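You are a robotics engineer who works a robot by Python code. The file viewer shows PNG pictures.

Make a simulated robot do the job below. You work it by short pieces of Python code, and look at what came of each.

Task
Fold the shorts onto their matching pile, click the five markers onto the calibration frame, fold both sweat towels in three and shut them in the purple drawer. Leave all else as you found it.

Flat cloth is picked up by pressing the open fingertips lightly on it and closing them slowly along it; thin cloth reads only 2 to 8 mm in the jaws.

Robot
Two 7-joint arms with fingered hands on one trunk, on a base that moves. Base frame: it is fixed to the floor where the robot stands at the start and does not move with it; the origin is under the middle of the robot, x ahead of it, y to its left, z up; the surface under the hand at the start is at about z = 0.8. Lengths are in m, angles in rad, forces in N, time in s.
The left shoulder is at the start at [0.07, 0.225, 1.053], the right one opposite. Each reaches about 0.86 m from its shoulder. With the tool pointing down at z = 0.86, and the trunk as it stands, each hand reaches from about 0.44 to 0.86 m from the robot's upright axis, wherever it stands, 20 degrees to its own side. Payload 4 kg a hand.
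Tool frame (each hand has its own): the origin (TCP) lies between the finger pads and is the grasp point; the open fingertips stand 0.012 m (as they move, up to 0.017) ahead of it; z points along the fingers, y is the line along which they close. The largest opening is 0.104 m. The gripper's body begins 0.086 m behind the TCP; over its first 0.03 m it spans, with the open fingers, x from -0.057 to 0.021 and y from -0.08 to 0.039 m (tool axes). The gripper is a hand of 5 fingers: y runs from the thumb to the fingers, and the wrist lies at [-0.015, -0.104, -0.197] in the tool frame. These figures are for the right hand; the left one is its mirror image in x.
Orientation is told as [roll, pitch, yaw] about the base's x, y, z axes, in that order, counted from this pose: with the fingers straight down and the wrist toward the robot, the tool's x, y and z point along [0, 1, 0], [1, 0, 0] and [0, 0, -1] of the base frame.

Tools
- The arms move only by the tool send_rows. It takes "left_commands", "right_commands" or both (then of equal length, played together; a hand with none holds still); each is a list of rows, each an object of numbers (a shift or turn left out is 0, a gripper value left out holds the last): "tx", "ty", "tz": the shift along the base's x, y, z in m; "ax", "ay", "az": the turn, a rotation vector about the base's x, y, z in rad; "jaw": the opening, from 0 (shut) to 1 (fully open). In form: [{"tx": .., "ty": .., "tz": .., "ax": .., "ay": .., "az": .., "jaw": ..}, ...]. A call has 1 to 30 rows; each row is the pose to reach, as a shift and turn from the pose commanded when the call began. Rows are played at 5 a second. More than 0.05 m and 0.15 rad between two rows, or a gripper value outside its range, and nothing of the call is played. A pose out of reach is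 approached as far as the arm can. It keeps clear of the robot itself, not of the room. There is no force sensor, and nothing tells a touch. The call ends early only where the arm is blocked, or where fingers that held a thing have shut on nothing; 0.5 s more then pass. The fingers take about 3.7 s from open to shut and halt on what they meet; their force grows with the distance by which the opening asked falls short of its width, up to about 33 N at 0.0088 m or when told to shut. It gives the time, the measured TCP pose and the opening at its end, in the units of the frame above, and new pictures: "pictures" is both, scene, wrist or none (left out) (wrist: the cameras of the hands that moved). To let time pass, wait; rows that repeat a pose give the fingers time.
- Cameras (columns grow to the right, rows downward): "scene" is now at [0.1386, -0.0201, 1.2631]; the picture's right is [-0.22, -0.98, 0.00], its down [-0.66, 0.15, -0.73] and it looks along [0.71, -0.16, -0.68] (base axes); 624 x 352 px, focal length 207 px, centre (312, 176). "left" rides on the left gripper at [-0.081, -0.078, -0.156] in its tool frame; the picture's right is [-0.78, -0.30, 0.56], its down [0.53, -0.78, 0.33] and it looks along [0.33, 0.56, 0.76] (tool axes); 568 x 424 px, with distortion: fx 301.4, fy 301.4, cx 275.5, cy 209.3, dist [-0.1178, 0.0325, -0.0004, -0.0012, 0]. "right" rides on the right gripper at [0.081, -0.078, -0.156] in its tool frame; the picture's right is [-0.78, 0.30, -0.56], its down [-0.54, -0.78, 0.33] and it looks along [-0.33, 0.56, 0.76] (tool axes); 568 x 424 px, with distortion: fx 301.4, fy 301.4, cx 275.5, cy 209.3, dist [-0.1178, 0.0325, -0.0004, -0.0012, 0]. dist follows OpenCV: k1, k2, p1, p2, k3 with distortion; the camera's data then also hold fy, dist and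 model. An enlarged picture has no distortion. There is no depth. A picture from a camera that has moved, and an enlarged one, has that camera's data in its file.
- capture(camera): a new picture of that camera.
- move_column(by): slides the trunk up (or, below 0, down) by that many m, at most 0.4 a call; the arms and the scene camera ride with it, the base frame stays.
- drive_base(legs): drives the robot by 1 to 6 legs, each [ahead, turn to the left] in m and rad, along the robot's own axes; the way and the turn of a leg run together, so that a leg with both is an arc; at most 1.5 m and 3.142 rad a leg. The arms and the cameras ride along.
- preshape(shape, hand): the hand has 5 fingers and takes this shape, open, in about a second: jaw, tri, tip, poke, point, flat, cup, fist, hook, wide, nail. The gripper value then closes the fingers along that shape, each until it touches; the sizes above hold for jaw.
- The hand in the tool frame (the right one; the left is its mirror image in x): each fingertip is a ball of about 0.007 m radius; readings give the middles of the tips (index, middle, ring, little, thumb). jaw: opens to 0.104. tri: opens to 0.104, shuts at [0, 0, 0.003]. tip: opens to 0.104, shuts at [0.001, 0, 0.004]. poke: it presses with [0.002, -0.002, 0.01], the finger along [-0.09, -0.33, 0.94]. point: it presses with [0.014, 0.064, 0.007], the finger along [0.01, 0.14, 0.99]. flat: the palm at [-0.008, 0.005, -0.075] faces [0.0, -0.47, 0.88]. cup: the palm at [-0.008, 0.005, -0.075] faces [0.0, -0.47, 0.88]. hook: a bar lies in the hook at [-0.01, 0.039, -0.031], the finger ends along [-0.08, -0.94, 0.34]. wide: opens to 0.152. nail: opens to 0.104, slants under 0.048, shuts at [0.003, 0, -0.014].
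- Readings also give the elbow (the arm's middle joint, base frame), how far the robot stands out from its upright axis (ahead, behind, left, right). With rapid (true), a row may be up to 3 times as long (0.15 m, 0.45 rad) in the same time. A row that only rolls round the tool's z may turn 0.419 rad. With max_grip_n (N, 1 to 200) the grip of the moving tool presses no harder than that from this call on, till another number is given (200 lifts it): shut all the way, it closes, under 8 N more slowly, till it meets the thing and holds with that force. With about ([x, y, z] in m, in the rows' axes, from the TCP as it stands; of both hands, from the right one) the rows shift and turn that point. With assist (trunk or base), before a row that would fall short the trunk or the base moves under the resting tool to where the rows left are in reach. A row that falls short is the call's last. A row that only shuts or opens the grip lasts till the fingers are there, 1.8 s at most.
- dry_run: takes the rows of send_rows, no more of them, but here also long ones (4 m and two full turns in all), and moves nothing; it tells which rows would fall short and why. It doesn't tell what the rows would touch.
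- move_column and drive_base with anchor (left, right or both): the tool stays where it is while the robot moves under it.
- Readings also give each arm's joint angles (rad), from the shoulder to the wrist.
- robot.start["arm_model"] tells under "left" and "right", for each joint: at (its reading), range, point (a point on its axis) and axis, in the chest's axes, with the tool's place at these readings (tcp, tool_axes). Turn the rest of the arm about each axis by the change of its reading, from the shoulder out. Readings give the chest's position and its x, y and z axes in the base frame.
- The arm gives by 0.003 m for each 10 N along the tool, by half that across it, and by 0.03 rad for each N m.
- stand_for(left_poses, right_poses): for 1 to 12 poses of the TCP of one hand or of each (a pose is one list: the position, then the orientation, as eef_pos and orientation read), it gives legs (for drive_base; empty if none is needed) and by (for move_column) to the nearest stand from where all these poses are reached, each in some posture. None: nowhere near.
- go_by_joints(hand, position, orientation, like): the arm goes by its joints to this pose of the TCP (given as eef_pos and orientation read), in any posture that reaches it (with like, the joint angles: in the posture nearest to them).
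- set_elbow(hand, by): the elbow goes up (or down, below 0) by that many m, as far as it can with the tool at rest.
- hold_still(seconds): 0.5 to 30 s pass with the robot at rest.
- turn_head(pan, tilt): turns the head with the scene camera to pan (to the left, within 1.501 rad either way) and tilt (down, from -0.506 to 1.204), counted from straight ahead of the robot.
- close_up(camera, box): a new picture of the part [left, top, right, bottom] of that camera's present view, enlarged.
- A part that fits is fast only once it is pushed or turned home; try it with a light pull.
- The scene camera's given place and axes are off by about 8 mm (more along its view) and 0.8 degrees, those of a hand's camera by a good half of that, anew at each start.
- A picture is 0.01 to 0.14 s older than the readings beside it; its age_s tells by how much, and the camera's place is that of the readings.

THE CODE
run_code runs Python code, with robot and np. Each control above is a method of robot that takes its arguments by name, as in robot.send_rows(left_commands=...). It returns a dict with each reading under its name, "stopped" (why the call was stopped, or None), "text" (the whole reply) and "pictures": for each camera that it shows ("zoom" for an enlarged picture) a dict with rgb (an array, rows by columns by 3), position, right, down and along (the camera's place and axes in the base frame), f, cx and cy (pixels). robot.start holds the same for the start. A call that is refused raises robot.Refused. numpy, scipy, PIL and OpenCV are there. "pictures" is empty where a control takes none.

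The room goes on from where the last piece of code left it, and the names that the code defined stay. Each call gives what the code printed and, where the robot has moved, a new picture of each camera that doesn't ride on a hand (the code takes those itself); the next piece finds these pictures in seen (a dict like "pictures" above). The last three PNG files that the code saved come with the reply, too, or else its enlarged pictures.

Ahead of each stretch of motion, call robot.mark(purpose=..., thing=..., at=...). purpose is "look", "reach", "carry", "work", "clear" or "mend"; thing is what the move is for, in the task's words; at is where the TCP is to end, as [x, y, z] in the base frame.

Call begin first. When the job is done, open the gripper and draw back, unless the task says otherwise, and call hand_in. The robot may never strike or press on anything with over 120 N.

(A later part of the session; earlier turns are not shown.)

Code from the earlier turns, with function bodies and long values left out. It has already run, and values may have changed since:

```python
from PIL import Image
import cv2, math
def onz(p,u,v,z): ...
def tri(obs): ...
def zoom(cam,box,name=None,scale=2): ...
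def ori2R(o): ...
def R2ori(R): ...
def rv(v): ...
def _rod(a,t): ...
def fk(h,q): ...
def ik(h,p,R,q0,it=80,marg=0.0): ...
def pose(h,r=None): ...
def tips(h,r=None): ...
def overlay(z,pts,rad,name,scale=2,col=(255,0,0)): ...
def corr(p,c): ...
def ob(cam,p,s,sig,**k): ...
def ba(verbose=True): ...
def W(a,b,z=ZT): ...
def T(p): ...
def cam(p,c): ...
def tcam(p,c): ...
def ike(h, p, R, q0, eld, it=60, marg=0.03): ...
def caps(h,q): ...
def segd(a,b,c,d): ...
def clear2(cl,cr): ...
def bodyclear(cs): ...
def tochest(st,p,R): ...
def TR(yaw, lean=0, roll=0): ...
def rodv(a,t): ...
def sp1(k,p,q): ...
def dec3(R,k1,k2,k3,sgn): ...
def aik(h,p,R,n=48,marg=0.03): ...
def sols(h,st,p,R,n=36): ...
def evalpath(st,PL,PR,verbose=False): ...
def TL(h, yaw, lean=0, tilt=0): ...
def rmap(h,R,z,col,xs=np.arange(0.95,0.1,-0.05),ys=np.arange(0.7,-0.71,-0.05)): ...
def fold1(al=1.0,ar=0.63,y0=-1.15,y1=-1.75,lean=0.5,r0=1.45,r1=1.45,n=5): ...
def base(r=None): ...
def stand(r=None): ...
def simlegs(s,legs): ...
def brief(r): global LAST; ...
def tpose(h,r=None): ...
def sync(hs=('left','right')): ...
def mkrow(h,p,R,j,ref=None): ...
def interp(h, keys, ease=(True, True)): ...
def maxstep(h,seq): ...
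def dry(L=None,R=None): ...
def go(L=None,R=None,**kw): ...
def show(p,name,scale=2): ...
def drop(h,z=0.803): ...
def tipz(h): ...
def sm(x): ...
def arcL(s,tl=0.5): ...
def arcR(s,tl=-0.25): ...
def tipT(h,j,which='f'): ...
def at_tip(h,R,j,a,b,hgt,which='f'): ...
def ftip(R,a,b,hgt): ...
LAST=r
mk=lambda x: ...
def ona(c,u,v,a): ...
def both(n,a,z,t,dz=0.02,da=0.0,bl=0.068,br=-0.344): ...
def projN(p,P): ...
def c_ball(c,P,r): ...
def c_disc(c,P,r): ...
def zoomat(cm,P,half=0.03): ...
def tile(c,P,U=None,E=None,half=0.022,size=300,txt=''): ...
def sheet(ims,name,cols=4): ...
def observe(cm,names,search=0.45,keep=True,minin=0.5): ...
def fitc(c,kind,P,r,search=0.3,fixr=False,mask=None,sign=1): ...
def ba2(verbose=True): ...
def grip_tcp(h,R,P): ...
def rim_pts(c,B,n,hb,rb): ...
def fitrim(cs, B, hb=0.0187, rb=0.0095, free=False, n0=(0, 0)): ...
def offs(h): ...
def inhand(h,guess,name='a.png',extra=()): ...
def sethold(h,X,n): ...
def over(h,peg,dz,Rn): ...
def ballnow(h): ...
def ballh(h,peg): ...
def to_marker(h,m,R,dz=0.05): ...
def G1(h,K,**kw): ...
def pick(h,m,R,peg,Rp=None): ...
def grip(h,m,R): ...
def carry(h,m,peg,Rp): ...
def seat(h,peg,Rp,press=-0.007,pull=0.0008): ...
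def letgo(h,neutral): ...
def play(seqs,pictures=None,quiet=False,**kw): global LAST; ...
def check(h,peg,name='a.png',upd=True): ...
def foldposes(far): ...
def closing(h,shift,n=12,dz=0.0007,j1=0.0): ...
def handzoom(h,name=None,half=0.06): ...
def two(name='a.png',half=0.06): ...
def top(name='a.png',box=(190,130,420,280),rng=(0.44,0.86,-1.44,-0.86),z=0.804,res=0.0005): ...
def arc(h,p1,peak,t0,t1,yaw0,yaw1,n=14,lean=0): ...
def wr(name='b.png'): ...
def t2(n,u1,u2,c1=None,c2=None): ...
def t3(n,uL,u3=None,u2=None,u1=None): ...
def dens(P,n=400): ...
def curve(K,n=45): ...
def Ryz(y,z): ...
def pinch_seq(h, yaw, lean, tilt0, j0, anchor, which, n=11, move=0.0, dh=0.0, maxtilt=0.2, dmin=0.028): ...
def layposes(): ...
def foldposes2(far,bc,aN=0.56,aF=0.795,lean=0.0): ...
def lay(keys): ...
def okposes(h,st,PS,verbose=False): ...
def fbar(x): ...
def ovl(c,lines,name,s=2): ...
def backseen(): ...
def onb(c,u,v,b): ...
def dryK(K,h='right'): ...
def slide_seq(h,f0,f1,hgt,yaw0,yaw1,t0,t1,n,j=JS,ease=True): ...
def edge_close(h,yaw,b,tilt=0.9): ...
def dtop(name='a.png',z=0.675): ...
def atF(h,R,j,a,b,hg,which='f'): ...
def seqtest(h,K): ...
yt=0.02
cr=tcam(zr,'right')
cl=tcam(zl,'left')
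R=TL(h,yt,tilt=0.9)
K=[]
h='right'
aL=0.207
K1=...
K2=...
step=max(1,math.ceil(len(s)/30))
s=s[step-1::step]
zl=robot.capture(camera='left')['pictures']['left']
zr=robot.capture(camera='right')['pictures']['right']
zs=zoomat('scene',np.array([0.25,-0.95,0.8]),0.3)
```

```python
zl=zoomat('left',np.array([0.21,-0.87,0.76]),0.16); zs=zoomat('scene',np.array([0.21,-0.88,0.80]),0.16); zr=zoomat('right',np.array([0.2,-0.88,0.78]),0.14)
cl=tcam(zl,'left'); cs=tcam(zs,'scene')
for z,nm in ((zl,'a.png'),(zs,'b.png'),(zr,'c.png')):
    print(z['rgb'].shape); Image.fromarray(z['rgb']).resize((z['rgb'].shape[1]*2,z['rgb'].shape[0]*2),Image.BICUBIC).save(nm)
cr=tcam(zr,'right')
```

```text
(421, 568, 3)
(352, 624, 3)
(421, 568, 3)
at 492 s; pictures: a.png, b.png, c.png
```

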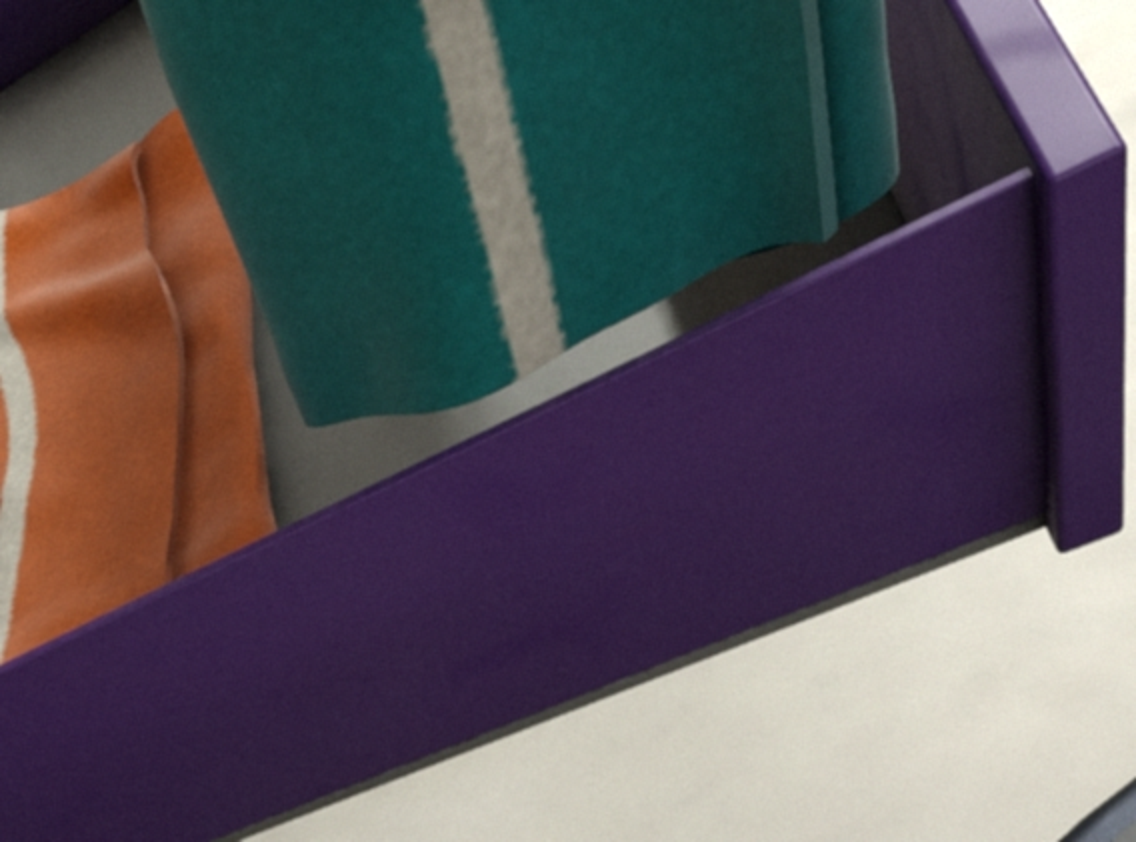

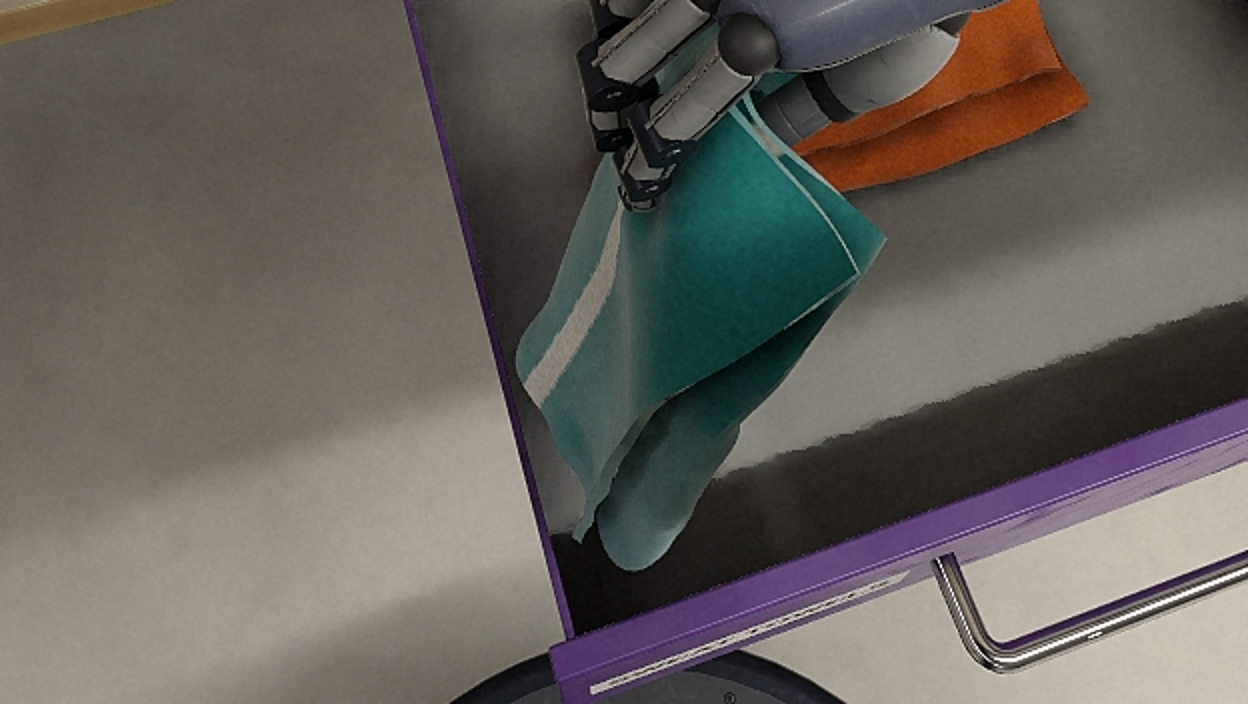

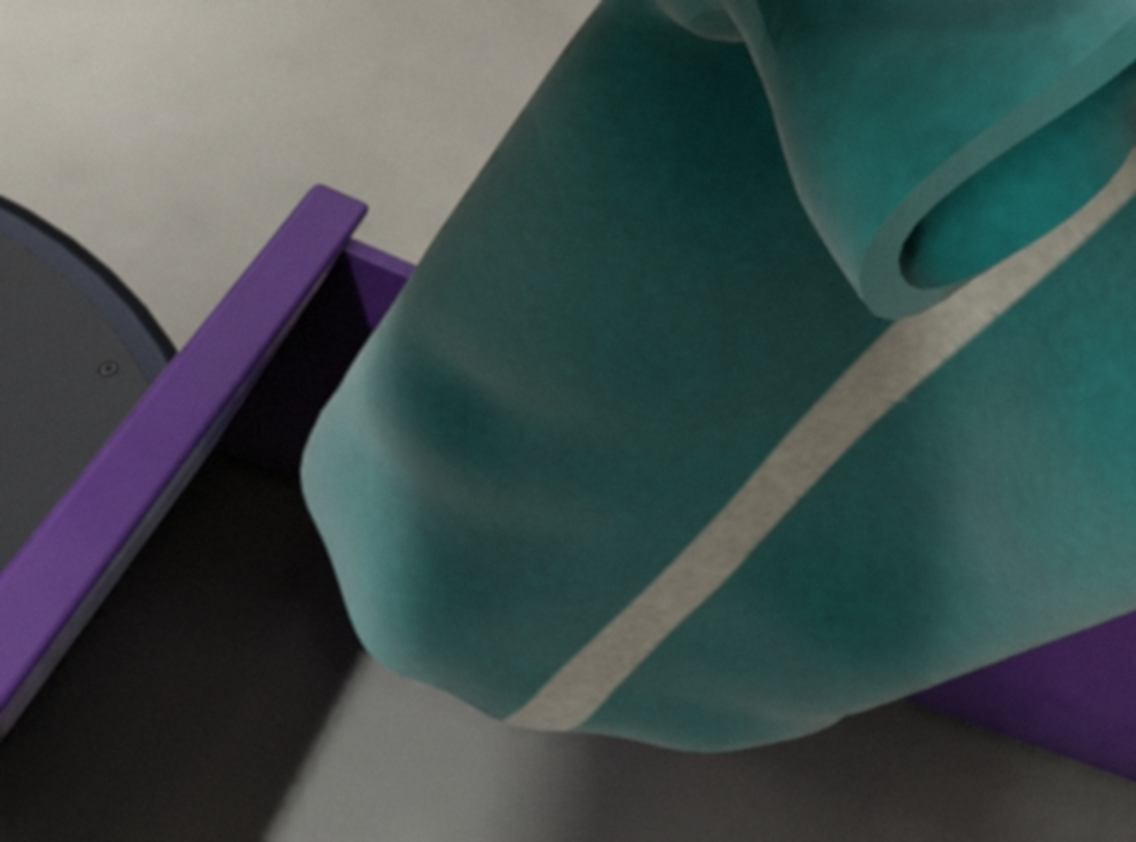

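```python
print('stripe end',tri([(cl,541/2,362/2),(cs,530/2,395/2)]))
print('flap corner',tri([(cl,829/2,238/2),(cs,578/2,542/2)]))
print('front fold',tri([(cl,895/2,180/2),(cs,635/2,568/2)]))
print('front fold r',tri([(cl,895/2,180/2),(cr,303/2,470/2)]))
print('panel corner',tri([(cl,1053/2,180/2),(cs,551/2,648/2),(cr,366/2,207/2)]))
print('back corner',onz(cl,310/2,426/2,0.735), 'stripe bottom', onz(cr,540/2,728/2,0.735))
```

```text
stripe end (array([ 0.2147, -0.8368,  0.7715]), [0.0002, 0.0002])
flap corner (array([ 0.1528, -0.8408,  0.7634]), [0.0006, 0.0006])
front fold (array([ 0.1367, -0.8611,  0.7544]), [0.0001, 0.0001])
front fold r (array([ 0.1373, -0.8684,  0.7488]), [0.002, 0.002])
panel corner (array([ 0.1173, -0.819 ,  0.7686]), [0.0003, 0.0003, 0.0007])
back corner [ 0.2753 -0.9047  0.735 ] stripe bottom [ 0.2133 -0.8951  0.735 ]
at 492 s; pictures: none, as the robot has not moved
```

```python
h='right'; aL=0.21
K2=[(3,np.array([aL,-0.922,0.962]),TL(h,1.57,tilt=0.5),0),
    (4,np.array([aL,-0.935,0.905]),TL(h,1.57,tilt=0.5),0),
    (4,np.array([aL,-0.988,0.872]),TL(h,1.57,tilt=0.5),0),
    (5,np.array([aL,-1.073,0.805]),TL(h,1.57,tilt=0.45),0),
    (4,np.array([aL,-1.124,0.738]),TL(h,1.57,tilt=0.37),0),
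    (4,np.array([aL,-1.140,0.694]),TL(h,1.57,tilt=0.3),0)]
print(dryK(K2))
robot.mark(purpose='carry',thing='teal sweat towel',at=W(aL,-1.14,0.694).tolist())
go(R=K2)
zr=zoomat('right',np.array([0.21,-1.1,0.68]),0.14); zs=zoomat('scene',np.array([0.25,-1.05,0.70]),0.2)
show(zr,'a.png'); show(zs,'b.png')
```

```text
every row is in reach
t 497.4 stop None base [-0.0848 -0.8027 -0.048 ] col 0.116
 left [ 0.3198 -0.4698  0.9602] ori [ 0.002 -0.105 -1.2  ] gap 0.0619 elbow [-0.   -0.25  1.19] q [ 1.08  1.7  -1.2   2.02  2.22 -0.97 -1.06]
 right [ 0.2097 -1.14    0.6945] ori [ 0.002 -0.298  1.568] gap 0.0050 elbow [-0.03 -1.33  1.03] q [-0.06  1.16 -0.56  1.56  2.18 -1.1  -1.96]
right joints allow a turn about the tool's z of: [1.745, -1.92]
   right err [-0.3 -0.   0.5] mm [-0.002  0.002 -0.001] gap 0.005
at 497 s; pictures: scene, a.png, b.png
```

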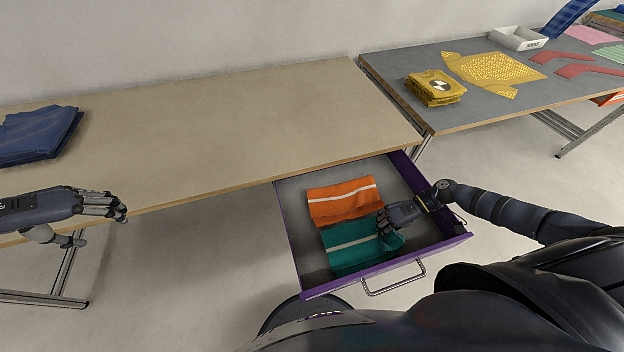

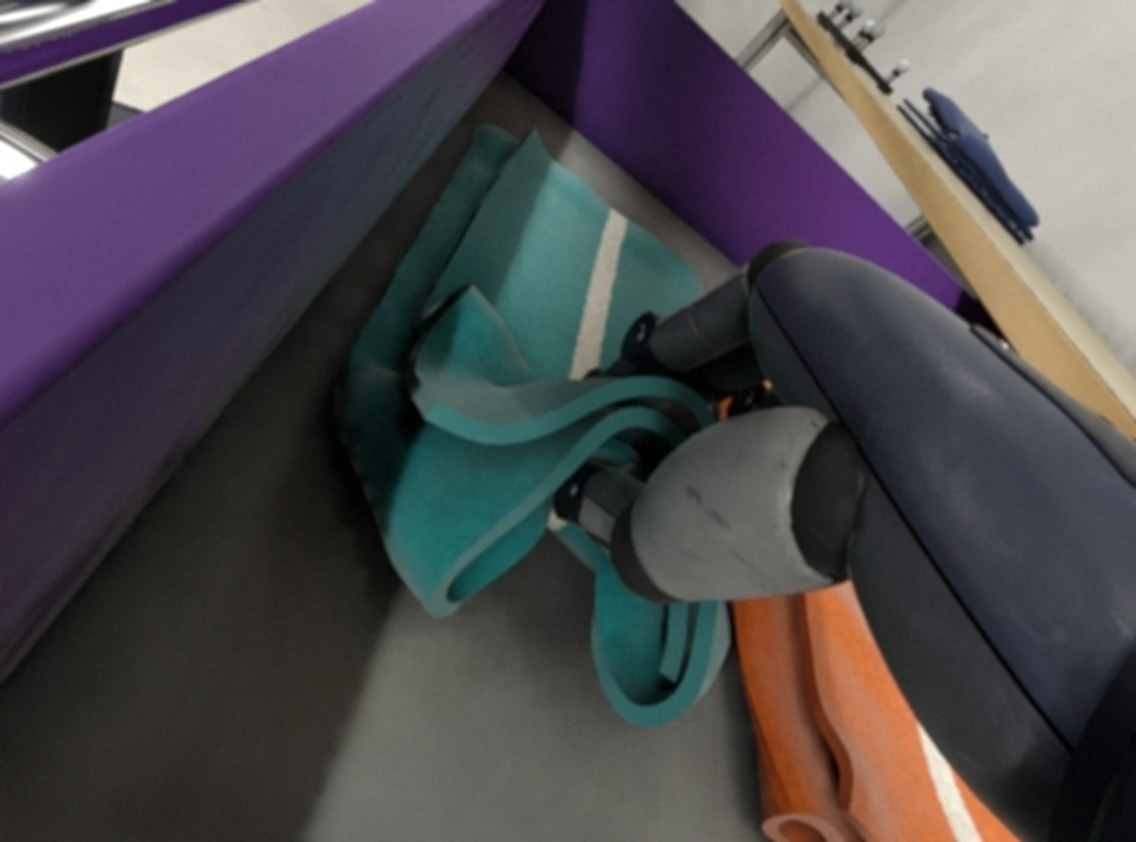

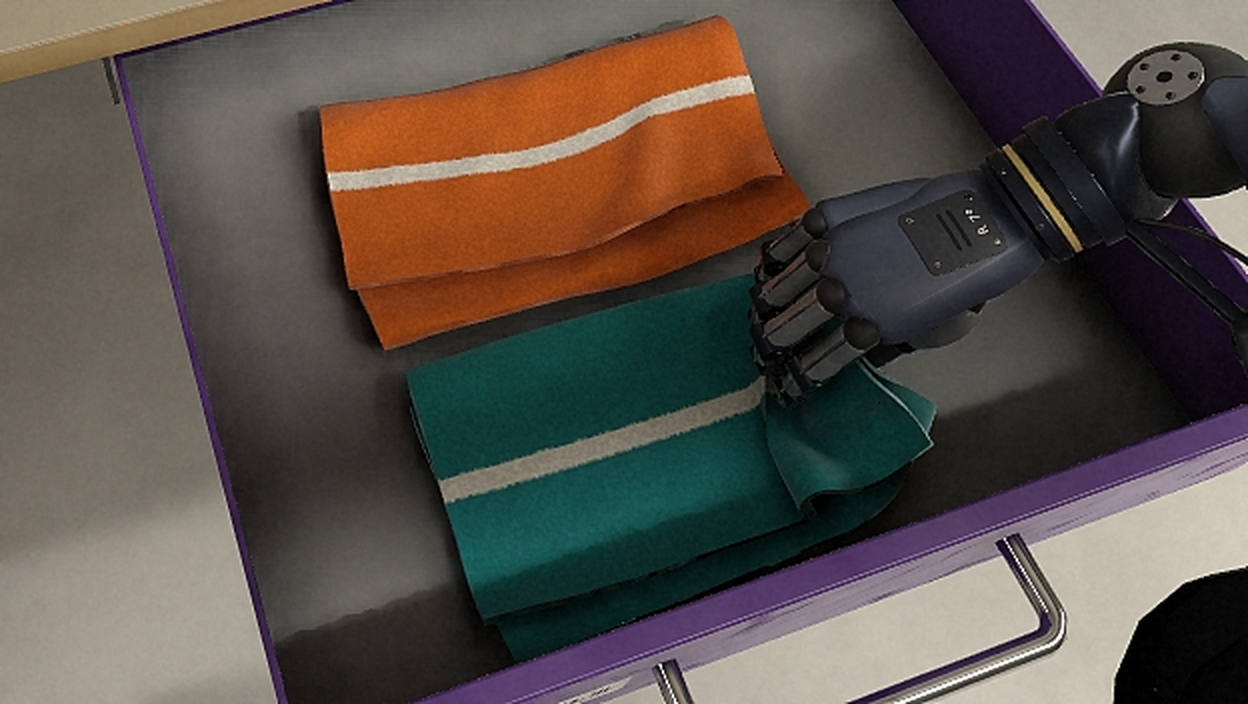

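```python
h='right'; R3=TL(h,1.57,tilt=0.3)
p0=np.array([aL,-1.140,0.694])
K=[(4,p0+[0,-.002,-.002],R3,0.22),
   (6,atF(h,R3,0.55,aL,-1.132,0.028),R3,0.55),
   (6,np.array([aL,-1.212,0.698]),TL(h,1.57,tilt=0.1),0.55),
   (3,np.array([aL,-1.216,0.745]),TL(h,1.57,tilt=0.1),0.55),
   (4,np.array([aL-0.005,-1.20,0.825]),TL(h,1.35,tilt=0.25),0.5)]
for k in K: print(np.round(k[1],3), np.round(k[1]+k[2]@tipT(h,k[3],'t'),3), np.round(k[1]+k[2]@tipT(h,k[3],'f'),3))
print(dryK(K))
robot.mark(purpose='clear',thing='teal sweat towel',at=W(*K[-1][1]).tolist())
go(R=K)
zs=zoomat('scene',np.array([0.27,-1.05,0.70]),0.2); show(zs,'b.png'); zr=zoomat('right',np.array([0.24,-1.08,0.68]),0.2); show(zr,'a.png')
```

```text
[ 0.21  -1.142  0.692] [ 0.21  -1.159  0.684] [ 0.213 -1.123  0.694]
[ 0.207 -1.168  0.691] [ 0.207 -1.201  0.678] [ 0.21  -1.132  0.698]
[ 0.21  -1.212  0.698] [ 0.21  -1.248  0.691] [ 0.213 -1.176  0.698]
[ 0.21  -1.216  0.745] [ 0.21  -1.252  0.738] [ 0.213 -1.18   0.745]
[ 0.205 -1.2    0.825] [ 0.198 -1.231  0.814] [ 0.215 -1.168  0.829]
every row is in reach
t 503.0 stop None base [-0.0848 -0.8027 -0.048 ] col 0.116
 left [ 0.3196 -0.47    0.9605] ori [ 0.004 -0.105 -1.2  ] gap 0.0619 elbow [-0.   -0.25  1.19] q [ 1.08  1.7  -1.2   2.02  2.22 -0.97 -1.06]
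 right [ 0.2041 -1.2001  0.8253] ori [ 0.    -0.25   1.349] gap 0.0515 elbow [-0.02 -1.36  1.22] q [-0.06  1.77 -0.75  1.84  2.86 -0.87 -2.17]
right joints allow a turn about the tool's z of: [1.571, -2.094]
   right err [-0.9 -0.1  0.3] mm [ 0.     0.    -0.001] gap 0.0515
at 503 s; pictures: scene, b.png, a.png
```

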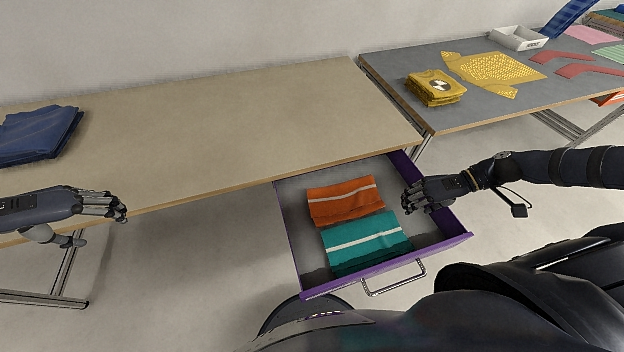

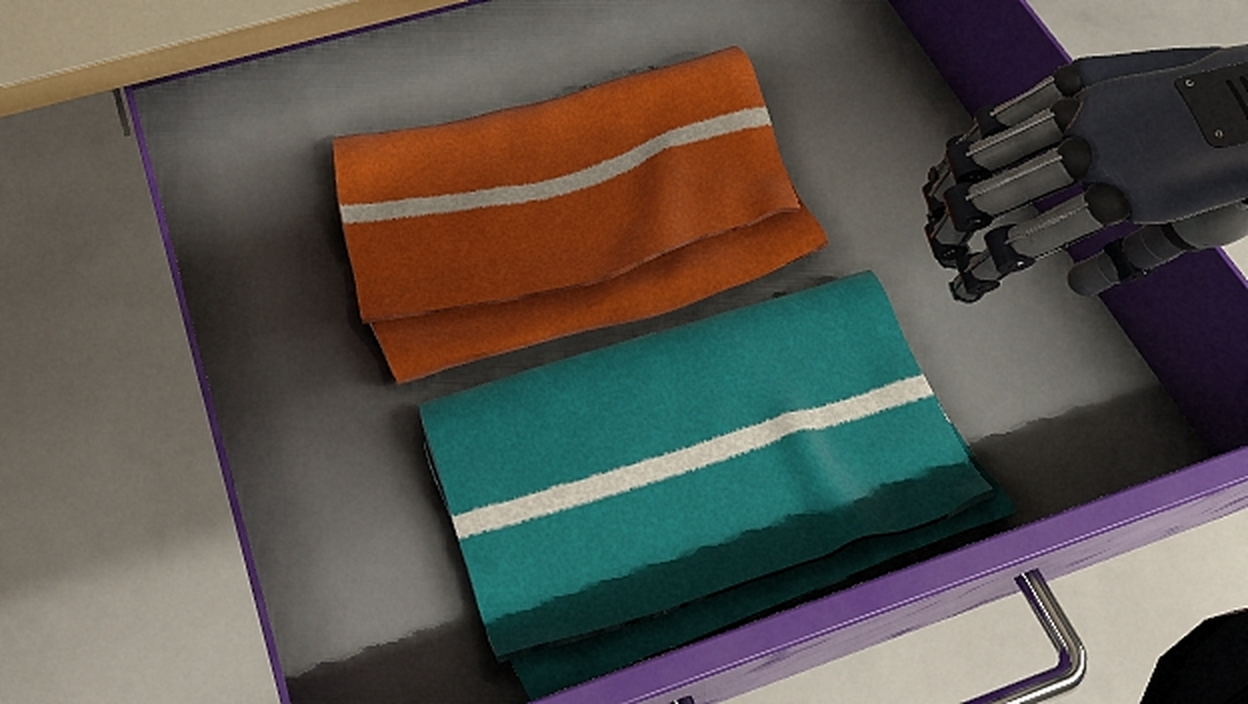

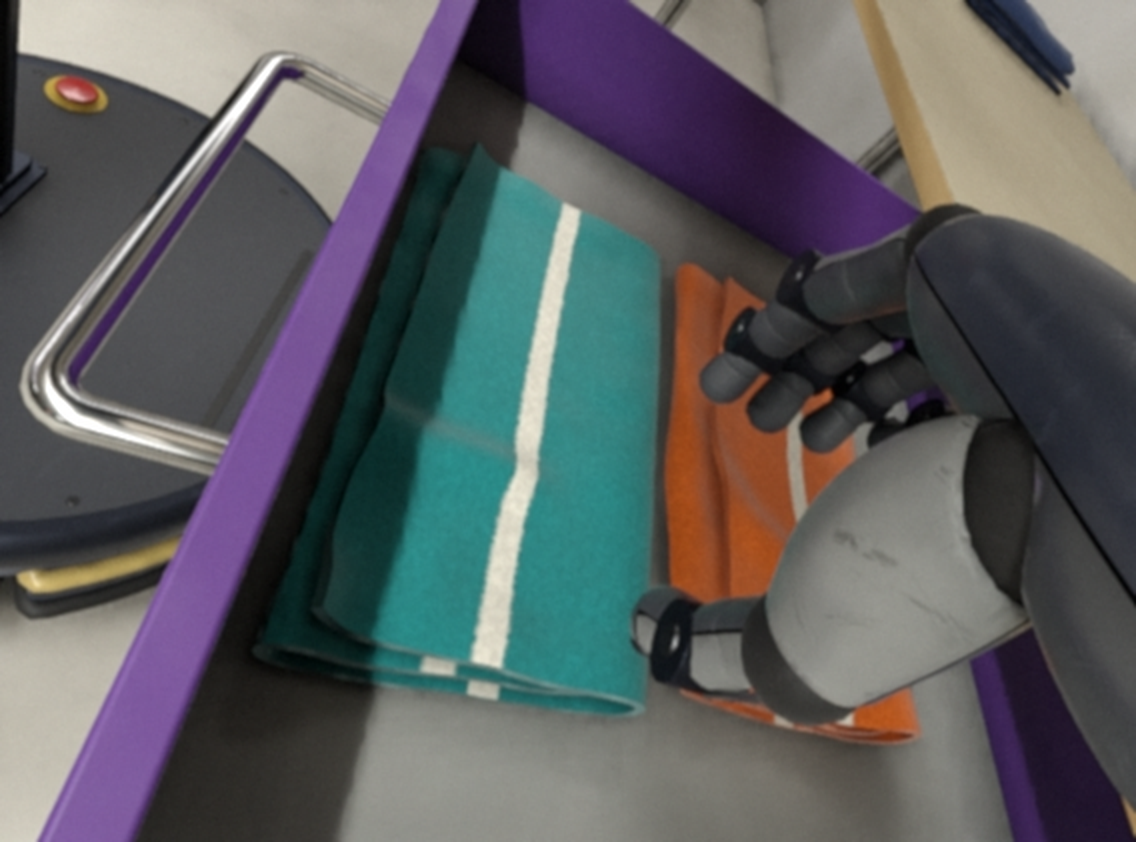

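```python
c=dtop('a.png')
cr=tcam(zr,'right')
# handle corners in the right camera
print('bar ends',onz(cr,275/2,65/2,0.722),onz(cr,45/2,385/2,0.722))
h='right'; Rh=TL(h,0,tilt=0.8); g=np.array([0.4439-0.379,-1.08,0.717])
for yw,b in ((0.0,-1.08),(0.0,-1.10),(0.1,-1.10),(0.2,-1.10)):
    Rg=TL(h,yw,tilt=0.8); gg=np.array([g[0],b,g[2]])
    K=[(5,np.array([0.12,-1.16,0.845]),TL(h,0.75,tilt=0.55),0.4),
       (5,np.array([0.045,-1.125,0.79]),TL(h,yw+0.25,tilt=0.75),0.36),
       (3,gg-0.035*Rg[:,2],Rg,0.36),(3,gg,Rg,0.36)]
    print(yw,b,dryK(K)); 
    print('  ',dryK(K+[(12,gg+[0.379,0,0],Rg,0.36)]))
```

```text
bar ends [ 0.0581 -0.9997  0.722 ] [ 0.0577 -1.169   0.722 ]
0.0 -1.08 right hand would fall short: row 8, 9, 10, 11, 12, 13, 14, 15, 16 (row 8: joint 2, 3, 5 at its end (1 is at the shoulder); short by 0.023 m and 0.105 rad; another posture of the arm reaches the last pose; with assist the robot loo
   right hand would fall short: row 8, 9, 10, 11, 12, 13, 14, 15, 16, 17, 18, 19, 20, 21, 22, 23, 24, 25, 26, 27, 28 (row 8: joint 2, 3, 5 at its end (1 is at the shoulder); short by 0.023 m and 0.105 rad; another posture of the arm 
0.0 -1.1 right hand would fall short: row 8, 9, 10, 11, 12, 13, 14, 15, 16 (row 8: joint 2, 3, 5 at its end (1 is at the shoulder); short by 0.023 m and 0.105 rad; another posture of the arm reaches the last pose; with assist the robot loo
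   right hand would fall short: row 8, 9, 10, 11, 12, 13, 14, 15, 16, 17, 18, 19, 20, 21, 22, 23, 24, 25, 26, 27, 28 (row 8: joint 2, 3, 5 at its end (1 is at the shoulder); short by 0.023 m and 0.105 rad; another posture of the arm 
0.1 -1.1 right hand would fall short: row 8, 9, 10, 11, 12, 13, 14, 15, 16 (row 8: joint 2, 3, 5 at its end (1 is at the shoulder); short by 0.015 m and 0.052 rad; another posture of the arm reaches the last pose; with assist the robot loo
   right hand would fall short: row 8, 9, 10, 11, 12, 13, 14, 15, 16, 17, 18, 19, 20, 21, 22, 23, 24, 25, 26, 27, 28 (row 8: joint 2, 3, 5 at its end (1 is at the shoulder); short by 0.015 m and 0.052 rad; another posture of the arm 
0.2 -1.1 right hand would fall short: row 8, 9, 10, 11, 12, 13, 14, 15, 16 (row 8: joint 2, 3, 5 at its end (1 is at the shoulder); short by 0.011 m and 0.035 rad; another posture of the arm reaches the last pose; with assist the robot loo
   right hand would fall short: row 8, 9, 10, 11, 12, 13, 14, 15, 16, 17, 18, 19, 20, 21, 22, 23, 24, 25, 26, 27, 28 (row 8: joint 2, 3, 5 at its end (1 is at the shoulder); short by 0.011 m and 0.035 rad; another posture of the arm
at 503 s; pictures: scene, a.png
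```

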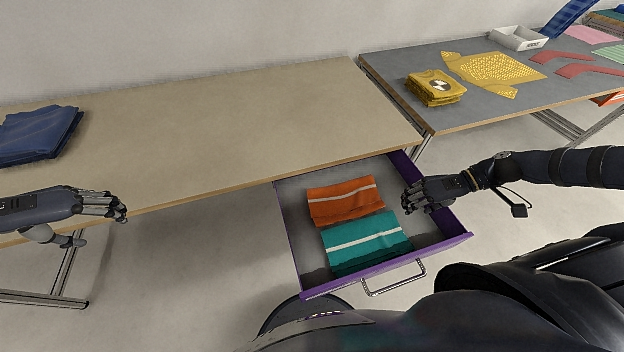

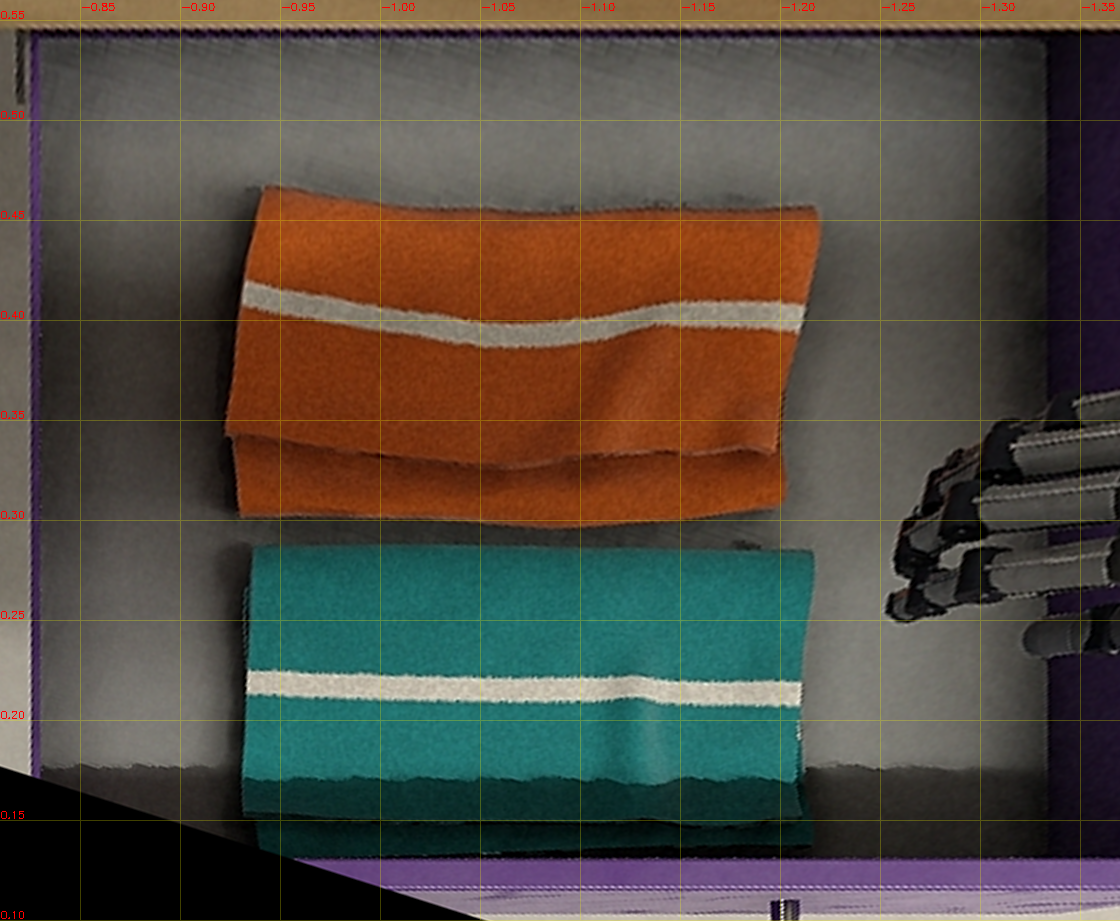

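```python
h='right'
for b in (-1.10,-1.14):
  for tl in (0.3,0.55,0.8,1.05):
    out=[]
    for yw in (0.0,0.25,0.5,0.75):
        Rg=TL(h,yw,tilt=tl); gg=np.array([0.065,b,0.717])
        K=[(6,np.array([0.11,-1.16,0.84]),TL(h,(1.35+yw)/2,tilt=(0.25+tl)/2+0.1),0.4),
           (6,gg-0.04*Rg[:,2]+[0,0,0.03],Rg,0.36),(3,gg,Rg,0.36)]
        t=dryK(K); 
        if t.startswith('every'):
            t2=dryK(K+[(12,gg+[0.379,0,0],TL(h,0,tilt=0.8),0.36)]); out.append('OK/'+('OK' if t2.startswith('every') else t2[30:42]+t2[t2.find('('):t2.find('(')+40]))
        else: out.append(t[t.find('('):t.find('(')+32])
    print(b,tl,out)
for j in robot.start['arm_model']['right']['joints'] if 'joints' in robot.start['arm_model']['right'] else []: print(j['range'])
```

```text
-1.1 0.3 ['(row 9: joint 2, 3 at its end (1', '(row 10: joint 2, 3 at its end (', '(row 11: joint 2, 3 at its end (', '(row 12: joint 3, 5 at its end (']
-1.1 0.55 ['(row 8: joint 2, 3, 5 at its end', '(row 9: joint 2, 3, 5 at its end', '(row 10: joint 2, 3 at its end (', '(row 11: joint 2, 3 at its end (']
-1.1 0.8 ['(row 8: joint 2, 3, 5 at its end', '(row 9: joint 2, 3, 5 at its end', '(row 9: joint 2, 3 at its end (1', '(row 10: joint 2, 3 at its end (']
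-1.1 1.05 ['(row 7: joint 2, 3, 5 at its end', '(row 8: joint 2, 3 at its end (1', '(row 8: joint 2, 3 at its end (1', '(row 9: joint 2, 3 at its end (1']
-1.14 0.3 ['(row 10: joint 2, 3, 5 at its en', '(row 11: joint 2, 3 at its end (', '(row 13: joint 2, 3 at its end (', '(row 14: joint 2, 3 at its end (']
-1.14 0.55 ['(row 8: joint 2, 5 at its end (1', '(row 9: joint 2, 3, 5 at its end', '(row 11: joint 2, 3 at its end (', '(row 13: joint 2, 3 at its end (']
-1.14 0.8 ['(row 8: joint 2, 3, 5 at its end', '(row 9: joint 2, 3, 5 at its end', '(row 10: joint 2, 3 at its end (', '(row 11: joint 2, 3 at its end (']
-1.14 1.05 ['(row 7: joint 2, 3, 5 at its end', '(row 8: joint 2, 3, 5 at its end', '(row 9: joint 2, 3 at its end (1', '(row 9: joint 2, 3 at its end (1']
at 503 s; pictures: scene
```

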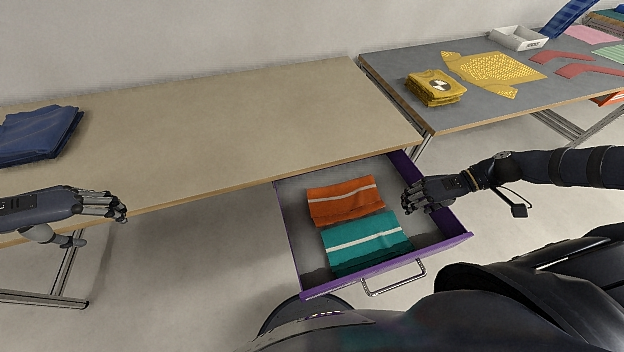

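```python
m=robot.start['arm_model']['right']; print(m if len(str(m))<3000 else str(m)[:3000])
print([k for k in LAST.keys()])
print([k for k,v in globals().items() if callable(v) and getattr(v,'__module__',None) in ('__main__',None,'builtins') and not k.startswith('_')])
```

```text
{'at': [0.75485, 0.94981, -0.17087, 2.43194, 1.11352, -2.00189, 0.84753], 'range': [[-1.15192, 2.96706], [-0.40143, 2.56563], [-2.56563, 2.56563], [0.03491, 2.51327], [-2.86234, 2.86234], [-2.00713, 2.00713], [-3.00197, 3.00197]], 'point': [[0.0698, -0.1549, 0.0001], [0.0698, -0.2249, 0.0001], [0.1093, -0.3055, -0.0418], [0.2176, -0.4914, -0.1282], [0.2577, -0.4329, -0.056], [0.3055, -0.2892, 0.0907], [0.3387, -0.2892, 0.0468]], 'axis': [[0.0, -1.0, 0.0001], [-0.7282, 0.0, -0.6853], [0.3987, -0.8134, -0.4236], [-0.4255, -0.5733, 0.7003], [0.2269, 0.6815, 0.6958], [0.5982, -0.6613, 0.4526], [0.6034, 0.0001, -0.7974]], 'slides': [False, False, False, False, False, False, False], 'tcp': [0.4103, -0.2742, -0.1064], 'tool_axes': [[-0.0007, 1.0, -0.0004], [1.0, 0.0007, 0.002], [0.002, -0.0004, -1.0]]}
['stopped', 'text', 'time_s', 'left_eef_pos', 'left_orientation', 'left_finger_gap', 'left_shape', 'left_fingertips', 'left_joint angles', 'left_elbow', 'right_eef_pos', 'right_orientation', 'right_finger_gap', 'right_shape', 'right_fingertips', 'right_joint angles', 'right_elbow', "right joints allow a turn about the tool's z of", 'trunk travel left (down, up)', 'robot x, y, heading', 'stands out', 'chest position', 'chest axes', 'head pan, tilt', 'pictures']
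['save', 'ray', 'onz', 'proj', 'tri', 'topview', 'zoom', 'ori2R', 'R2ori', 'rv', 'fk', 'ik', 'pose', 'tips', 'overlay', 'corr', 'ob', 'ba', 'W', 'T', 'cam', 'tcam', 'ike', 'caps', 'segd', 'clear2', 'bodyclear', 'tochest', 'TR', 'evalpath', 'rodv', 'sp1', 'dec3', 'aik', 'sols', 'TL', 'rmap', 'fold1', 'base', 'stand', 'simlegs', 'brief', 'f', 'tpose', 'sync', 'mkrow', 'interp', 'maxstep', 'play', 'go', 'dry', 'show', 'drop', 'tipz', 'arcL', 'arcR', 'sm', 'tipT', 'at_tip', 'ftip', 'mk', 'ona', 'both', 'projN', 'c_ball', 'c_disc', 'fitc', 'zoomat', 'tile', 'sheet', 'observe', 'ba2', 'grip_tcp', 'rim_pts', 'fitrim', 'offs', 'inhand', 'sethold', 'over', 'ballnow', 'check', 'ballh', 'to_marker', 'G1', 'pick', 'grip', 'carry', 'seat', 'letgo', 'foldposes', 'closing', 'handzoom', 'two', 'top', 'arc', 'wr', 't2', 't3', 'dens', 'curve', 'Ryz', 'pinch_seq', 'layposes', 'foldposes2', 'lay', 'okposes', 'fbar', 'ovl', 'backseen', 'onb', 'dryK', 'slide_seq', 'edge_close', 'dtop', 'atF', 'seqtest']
at 503 s; pictures: none, as the robot has not moved
```

```python
st=stand(); print(st)
def lst(p,R,n=36,every=1):
    pc,Rc=tochest(st,p,R); Q,E,d=aik('right',pc,Rc,n)
    ok=(Q[:,5]<0.05)
    for q,e in list(zip(Q[ok],E[ok]))[::every]: print('   ',np.round(q,2),np.round(e,2))
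for nm,p,R in (('now',*tpose('right')),('handle',[0.065,-1.10,0.717],TL('right',0,tilt=0.8)),('handle y.4',[0.065,-1.10,0.717],TL('right',0.4,tilt=0.8)),('pre',[0.04,-1.12,0.79],TL('right',0.3,tilt=0.8)),('mid',[0.11,-1.16,0.84],TL('right',0.75,tilt=0.6)),('shut',[0.444,-1.10,0.717],TL('right',0,tilt=0.8))):
    print(nm); lst(p,R)
```

```text
(np.float64(-0.08484729733025306), np.float64(-0.8026803075544782), np.float64(-0.048000000000000015), 0.11570000000000014)
now
    [ 1.77  0.3   2.31  1.83 -1.81 -1.62  2.93] [ 0.38 -0.34  0.05]
    [-0.98  1.28  0.57  1.83  2.27 -1.13 -1.71] [ 0.01 -0.54 -0.06]
    [-0.78  1.16  0.49  1.83  2.13 -1.25 -1.62] [-0.   -0.53 -0.1 ]
    [-0.64  1.04  0.48  1.83  2.01 -1.37 -1.55] [-0.01 -0.51 -0.14]
    [-0.53  0.93  0.5   1.83  1.9  -1.5  -1.49] [-0.01 -0.49 -0.17]
    [-0.43  0.81  0.53  1.83  1.8  -1.64 -1.45] [-0.01 -0.47 -0.21]
    [-0.33  0.69  0.58  1.83  1.7  -1.78 -1.43] [ 0.01 -0.44 -0.24]
    [-0.24  0.58  0.63  1.83  1.61 -1.92 -1.41] [ 0.02 -0.42 -0.27]
    [ 1.55  0.14  2.13  1.83 -1.62 -1.91  2.89] [ 0.39 -0.29 -0.02]
    [ 1.66  0.21  2.23  1.83 -1.71 -1.76  2.9 ] [ 0.39 -0.31  0.02]
    [-0.78  2.2  -0.49  1.83 -2.62 -0.94 -2.84] [ 0.21 -0.5   0.12]
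    [-0.67  2.08 -0.48  1.83 -2.82 -0.88 -2.67] [ 0.18 -0.52  0.11]
    [ 0.1   1.74 -0.88  1.83  2.8  -0.88 -2.12] [ 0.08 -0.55  0.04]
    [ 0.99  1.7  -1.65  1.83  2.6  -0.95 -1.96] [ 0.05 -0.55  0.01]
    [ 1.8   1.76 -2.34  1.83  2.42 -1.03 -1.82] [ 0.03 -0.55 -0.02]
handle
    [ 0.05  1.07 -2.02  1.85 -1.6  -1.84  2.36] [ 0.07 -0.51 -0.17]
    [-0.23  1.1  -1.66  1.85 -1.7  -1.7   2.37] [ 0.03 -0.51 -0.16]
    [-0.52  1.09 -1.28  1.85 -1.8  -1.56  2.4 ] [-0.01 -0.51 -0.15]
    [-0.77  1.03 -0.95  1.85 -1.9  -1.42  2.44] [-0.05 -0.5  -0.14]
    [-0.95  0.94 -0.69  1.85 -2.01 -1.28  2.49] [-0.09 -0.48 -0.13]
    [-1.07  0.83 -0.49  1.85 -2.14 -1.16  2.57] [-0.12 -0.46 -0.13]
    [-1.08 -0.22  0.48  1.85  2.51 -0.91 -2.42] [-0.21 -0.16 -0.17]
    [-1.   -0.33  0.61  1.85  2.34 -1.01 -2.29] [-0.19 -0.13 -0.18]
    [ 2.91  2.04  1.48  1.85 -1.7  -1.7   2.37] [ 0.03 -0.51 -0.16]
    [ 2.62  2.05  1.86  1.85 -1.8  -1.56  2.4 ] [-0.01 -0.51 -0.15]
    [ 2.37  2.11  2.19  1.85 -1.9  -1.42  2.44] [-0.05 -0.5  -0.14]
    [ 2.19  2.2   2.45  1.85 -2.01 -1.28  2.49] [-0.09 -0.48 -0.13]
handle y.4
    [ 0.5   1.1  -2.53  1.78 -1.75 -1.74  2.47] [ 0.13 -0.51 -0.15]
    [ 0.28  1.2  -2.21  1.78 -1.86 -1.61  2.5 ] [ 0.1  -0.53 -0.13]
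    [-0.08  1.25 -1.76  1.78 -1.96 -1.48  2.55] [ 0.06 -0.53 -0.12]
    [-0.49  1.24 -1.25  1.78 -2.08 -1.35  2.61] [ 0.02 -0.53 -0.11]
    [-0.82  1.18 -0.83  1.78 -2.2  -1.24  2.69] [-0.02 -0.52 -0.11]
    [-1.01  1.07 -0.54  1.78 -2.35 -1.13  2.79] [-0.06 -0.51 -0.1 ]
    [-1.12  0.96 -0.34  1.78 -2.51 -1.04  2.91] [-0.1  -0.49 -0.1 ]
    [-1.1   0.18  0.38  1.78  2.57 -1.01 -2.41] [-0.21 -0.29 -0.16]
    [-1.04  0.06  0.49  1.78  2.4  -1.1  -2.28] [-0.21 -0.26 -0.18]
    [-0.98 -0.05  0.6   1.78  2.25 -1.2  -2.17] [-0.19 -0.22 -0.2 ]
    [-0.89 -0.15  0.72  1.78  2.12 -1.31 -2.09] [-0.18 -0.19 -0.22]
    [-0.8  -0.24  0.86  1.78  2.   -1.43 -2.02] [-0.15 -0.16 -0.24]
    [-0.69 -0.32  1.    1.78  1.89 -1.56 -1.97] [-0.12 -0.14 -0.25]
    [ 2.65  1.9   1.89  1.78 -2.08 -1.35  2.61] [ 0.02 -0.53 -0.11]
    [ 2.33  1.97  2.31  1.78 -2.2  -1.24  2.69] [-0.02 -0.52 -0.11]
pre
    [ 0.46  1.33 -2.53  1.99 -1.89 -1.76  2.41] [ 0.09 -0.54 -0.09]
    [-0.15  1.42 -1.82  1.99 -1.97 -1.62  2.47] [ 0.05 -0.55 -0.07]
    [-1.    1.38 -0.88  1.99 -2.06 -1.48  2.53] [ 0.01 -0.55 -0.05]
    [-1.1  -0.18  0.77  1.99  2.28 -1.23 -2.02] [-0.21 -0.18 -0.16]
    [-0.99 -0.28  0.9   1.99  2.17 -1.35 -1.93] [-0.19 -0.15 -0.19]
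    [-0.86 -0.36  1.04  1.99  2.07 -1.47 -1.85] [-0.16 -0.13 -0.21]
    [ 2.14  1.76  2.26  1.99 -2.06 -1.48  2.53] [ 0.01 -0.55 -0.05]
mid
    [ 1.63  0.77  2.43  2.09 -1.76 -1.87  2.63] [ 0.3  -0.46 -0.  ]
    [ 1.77  0.88  2.42  2.09 -1.83 -1.72  2.66] [ 0.27 -0.49  0.03]
    [ 1.94  0.99  2.38  2.09 -1.91 -1.57  2.71] [ 0.23 -0.51  0.05]
    [ 2.15  1.09  2.29  2.09 -2.   -1.42  2.77] [ 0.19 -0.52  0.07]
    [ 2.43  1.18  2.13  2.09 -2.09 -1.28  2.84] [ 0.15 -0.54  0.08]
    [ 2.81  1.24  1.87  2.09 -2.2  -1.15  2.93] [ 0.1  -0.54  0.08]
    [-1.1   0.42  0.8   2.09  2.22 -1.14 -1.67] [-0.19 -0.37 -0.15]
    [-0.99  0.32  0.86  2.09  2.1  -1.27 -1.57] [-0.18 -0.34 -0.18]
    [-0.87  0.23  0.92  2.09  2.01 -1.41 -1.5 ] [-0.16 -0.31 -0.21]
    [-0.75  0.14  0.99  2.09  1.92 -1.55 -1.44] [-0.14 -0.29 -0.25]
    [-0.62  0.07  1.07  2.09  1.84 -1.7  -1.39] [-0.11 -0.26 -0.27]
    [-0.49  0.    1.16  2.09  1.77 -1.85 -1.35] [-0.08 -0.24 -0.3 ]
    [-0.99  2.05 -0.85  2.09 -2.   -1.42  2.77] [ 0.19 -0.52  0.07]
    [-0.71  1.96 -1.01  2.09 -2.09 -1.28  2.84] [ 0.15 -0.54  0.08]
    [-0.33  1.9  -1.27  2.09 -2.2  -1.15  2.93] [ 0.1  -0.54  0.08]
    [ 0.93  1.98 -2.18  2.09 -2.68 -0.85 -2.93] [-0.03 -0.53  0.06]
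    [ 1.68  2.4  -2.43  2.09  2.7  -0.84 -2.1 ] [-0.16 -0.46 -0.04]
    [ 1.81  2.51 -2.41  2.09  2.51 -0.92 -1.92] [-0.18 -0.43 -0.07]
shut
    [ 1.15  0.75 -2.43  1.61 -0.81 -1.37  2.61] [ 0.29 -0.44 -0.12]
    [ 1.03  0.83 -2.22  1.61 -0.9  -1.27  2.52] [ 0.26 -0.46 -0.13]
    [ 0.86  0.89 -1.97  1.61 -0.99 -1.16  2.44] [ 0.23 -0.47 -0.15]
    [ 0.67  0.92 -1.69  1.61 -1.08 -1.05  2.37] [ 0.2  -0.48 -0.17]
    [ 0.47  0.92 -1.41  1.61 -1.16 -0.94  2.3 ] [ 0.17 -0.48 -0.19]
    [ 0.28  0.88 -1.13  1.61 -1.23 -0.82  2.24] [ 0.14 -0.47 -0.21]
    [ 0.13  0.82 -0.89  1.61 -1.31 -0.69  2.18] [ 0.11 -0.46 -0.23]
    [ 0.01  0.73 -0.68  1.61 -1.39 -0.57  2.13] [ 0.09 -0.44 -0.25]
    [-0.08  0.63 -0.5   1.61 -1.47 -0.44  2.1 ] [ 0.07 -0.41 -0.27]
    [-0.14  0.52 -0.34  1.61 -1.58 -0.31  2.08] [ 0.05 -0.38 -0.29]
    [-0.18  0.4  -0.2   1.61 -1.74 -0.18  2.13] [ 0.04 -0.35 -0.3 ]
    [-0.19  0.28 -0.07  1.61 -2.34 -0.06  2.62] [ 0.03 -0.32 -0.32]
    [-0.2   0.16  0.05  1.61  1.99 -0.1  -1.84] [ 0.03 -0.28 -0.32]
    [-0.18  0.04  0.18  1.61  1.67 -0.22 -1.63] [ 0.03 -0.24 -0.33]
    [-0.15 -0.08  0.3   1.61  1.54 -0.35 -1.61] [ 0.04 -0.21 -0.33]
    [-0.11 -0.19  0.43  1.61  1.44 -0.48 -1.64] [ 0.05 -0.17 -0.33]
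    [-0.05 -0.3   0.57  1.61  1.36 -0.61 -1.68] [ 0.07 -0.14 -0.32]
at 503 s; pictures: none, as the robot has not moved
```

```python
h='right'
def tst(K):
    t=dryK(K); return 'OK' if t.startswith('every') else t[t.find('(')+1:t.find('(')+26]
for b in (-1.12,-1.24):
  for tl in (0.6,0.9,1.2):
    out=[]
    for yw in (0.4,0.6,0.8,1.0,1.2):
        Rg=TL(h,yw,tilt=tl); a0=0.03 if b>-1.2 else 0.075
        gg=np.array([a0,b,0.71])
        K=[(5,np.array([0.12,(b-1.2)/2,0.84]),TL(h,(1.35+yw)/2,tilt=(0.25+tl)/2),0.2),
           (4,gg+[0,0,0.085],Rg,0),(3,gg,Rg,0)]
        t=tst(K)
        if t=='OK': t+='/'+tst(K+[(14,gg+[0.40,0,0],Rg,0)])
        out.append(t)
    print(b,tl,out)
```

```text
-1.12 0.6 ['row 8: joint 2, 3, 5 at i', 'row 8: joint 2, 3 at its ', 'row 9: joint 2, 3 at its ', 'row 10: joint 2, 3 at its', 'row 10: joint 2, 3 at its']
-1.12 0.9 ['row 7: joint 2, 3 at its ', 'row 8: joint 2, 3 at its ', 'row 8: joint 2, 3 at its ', 'row 8: joint 2, 3 at its ', 'row 8: joint 2, 3 at its ']
-1.12 1.2 ['row 7: joint 2, 3 at its ', 'row 7: joint 2, 3 at its ', 'row 7: joint 2, 3 at its ', 'row 7: joint 2, 3 at its ', 'row 7: joint 2, 3 at its ']
-1.24 0.6 ['row 11: joint 2, 3, 5 at ', 'row 11: joint 2, 3 at its', 'OK/row 15: joint 2, 3 at its', 'OK/row 17: joint 2, 3 at its', 'OK/row 17: joint 2, 3 at its']
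-1.24 0.9 ['row 8: joint 2, 5 at its ', 'row 10: joint 2, 3 at its', 'row 11: joint 2, 3 at its', 'row 12: joint 2, 3 at its', 'row 11: joint 3, 6 at its']
-1.24 1.2 ['row 7: joint 2, 3, 5 at i', 'row 8: joint 2, 3, 5 at i', 'row 9: joint 2, 3 at its ', 'row 10: joint 2, 3, 6 at ', 'row 8: joint 3, 6 at its ']
at 503 s; pictures: scene
```

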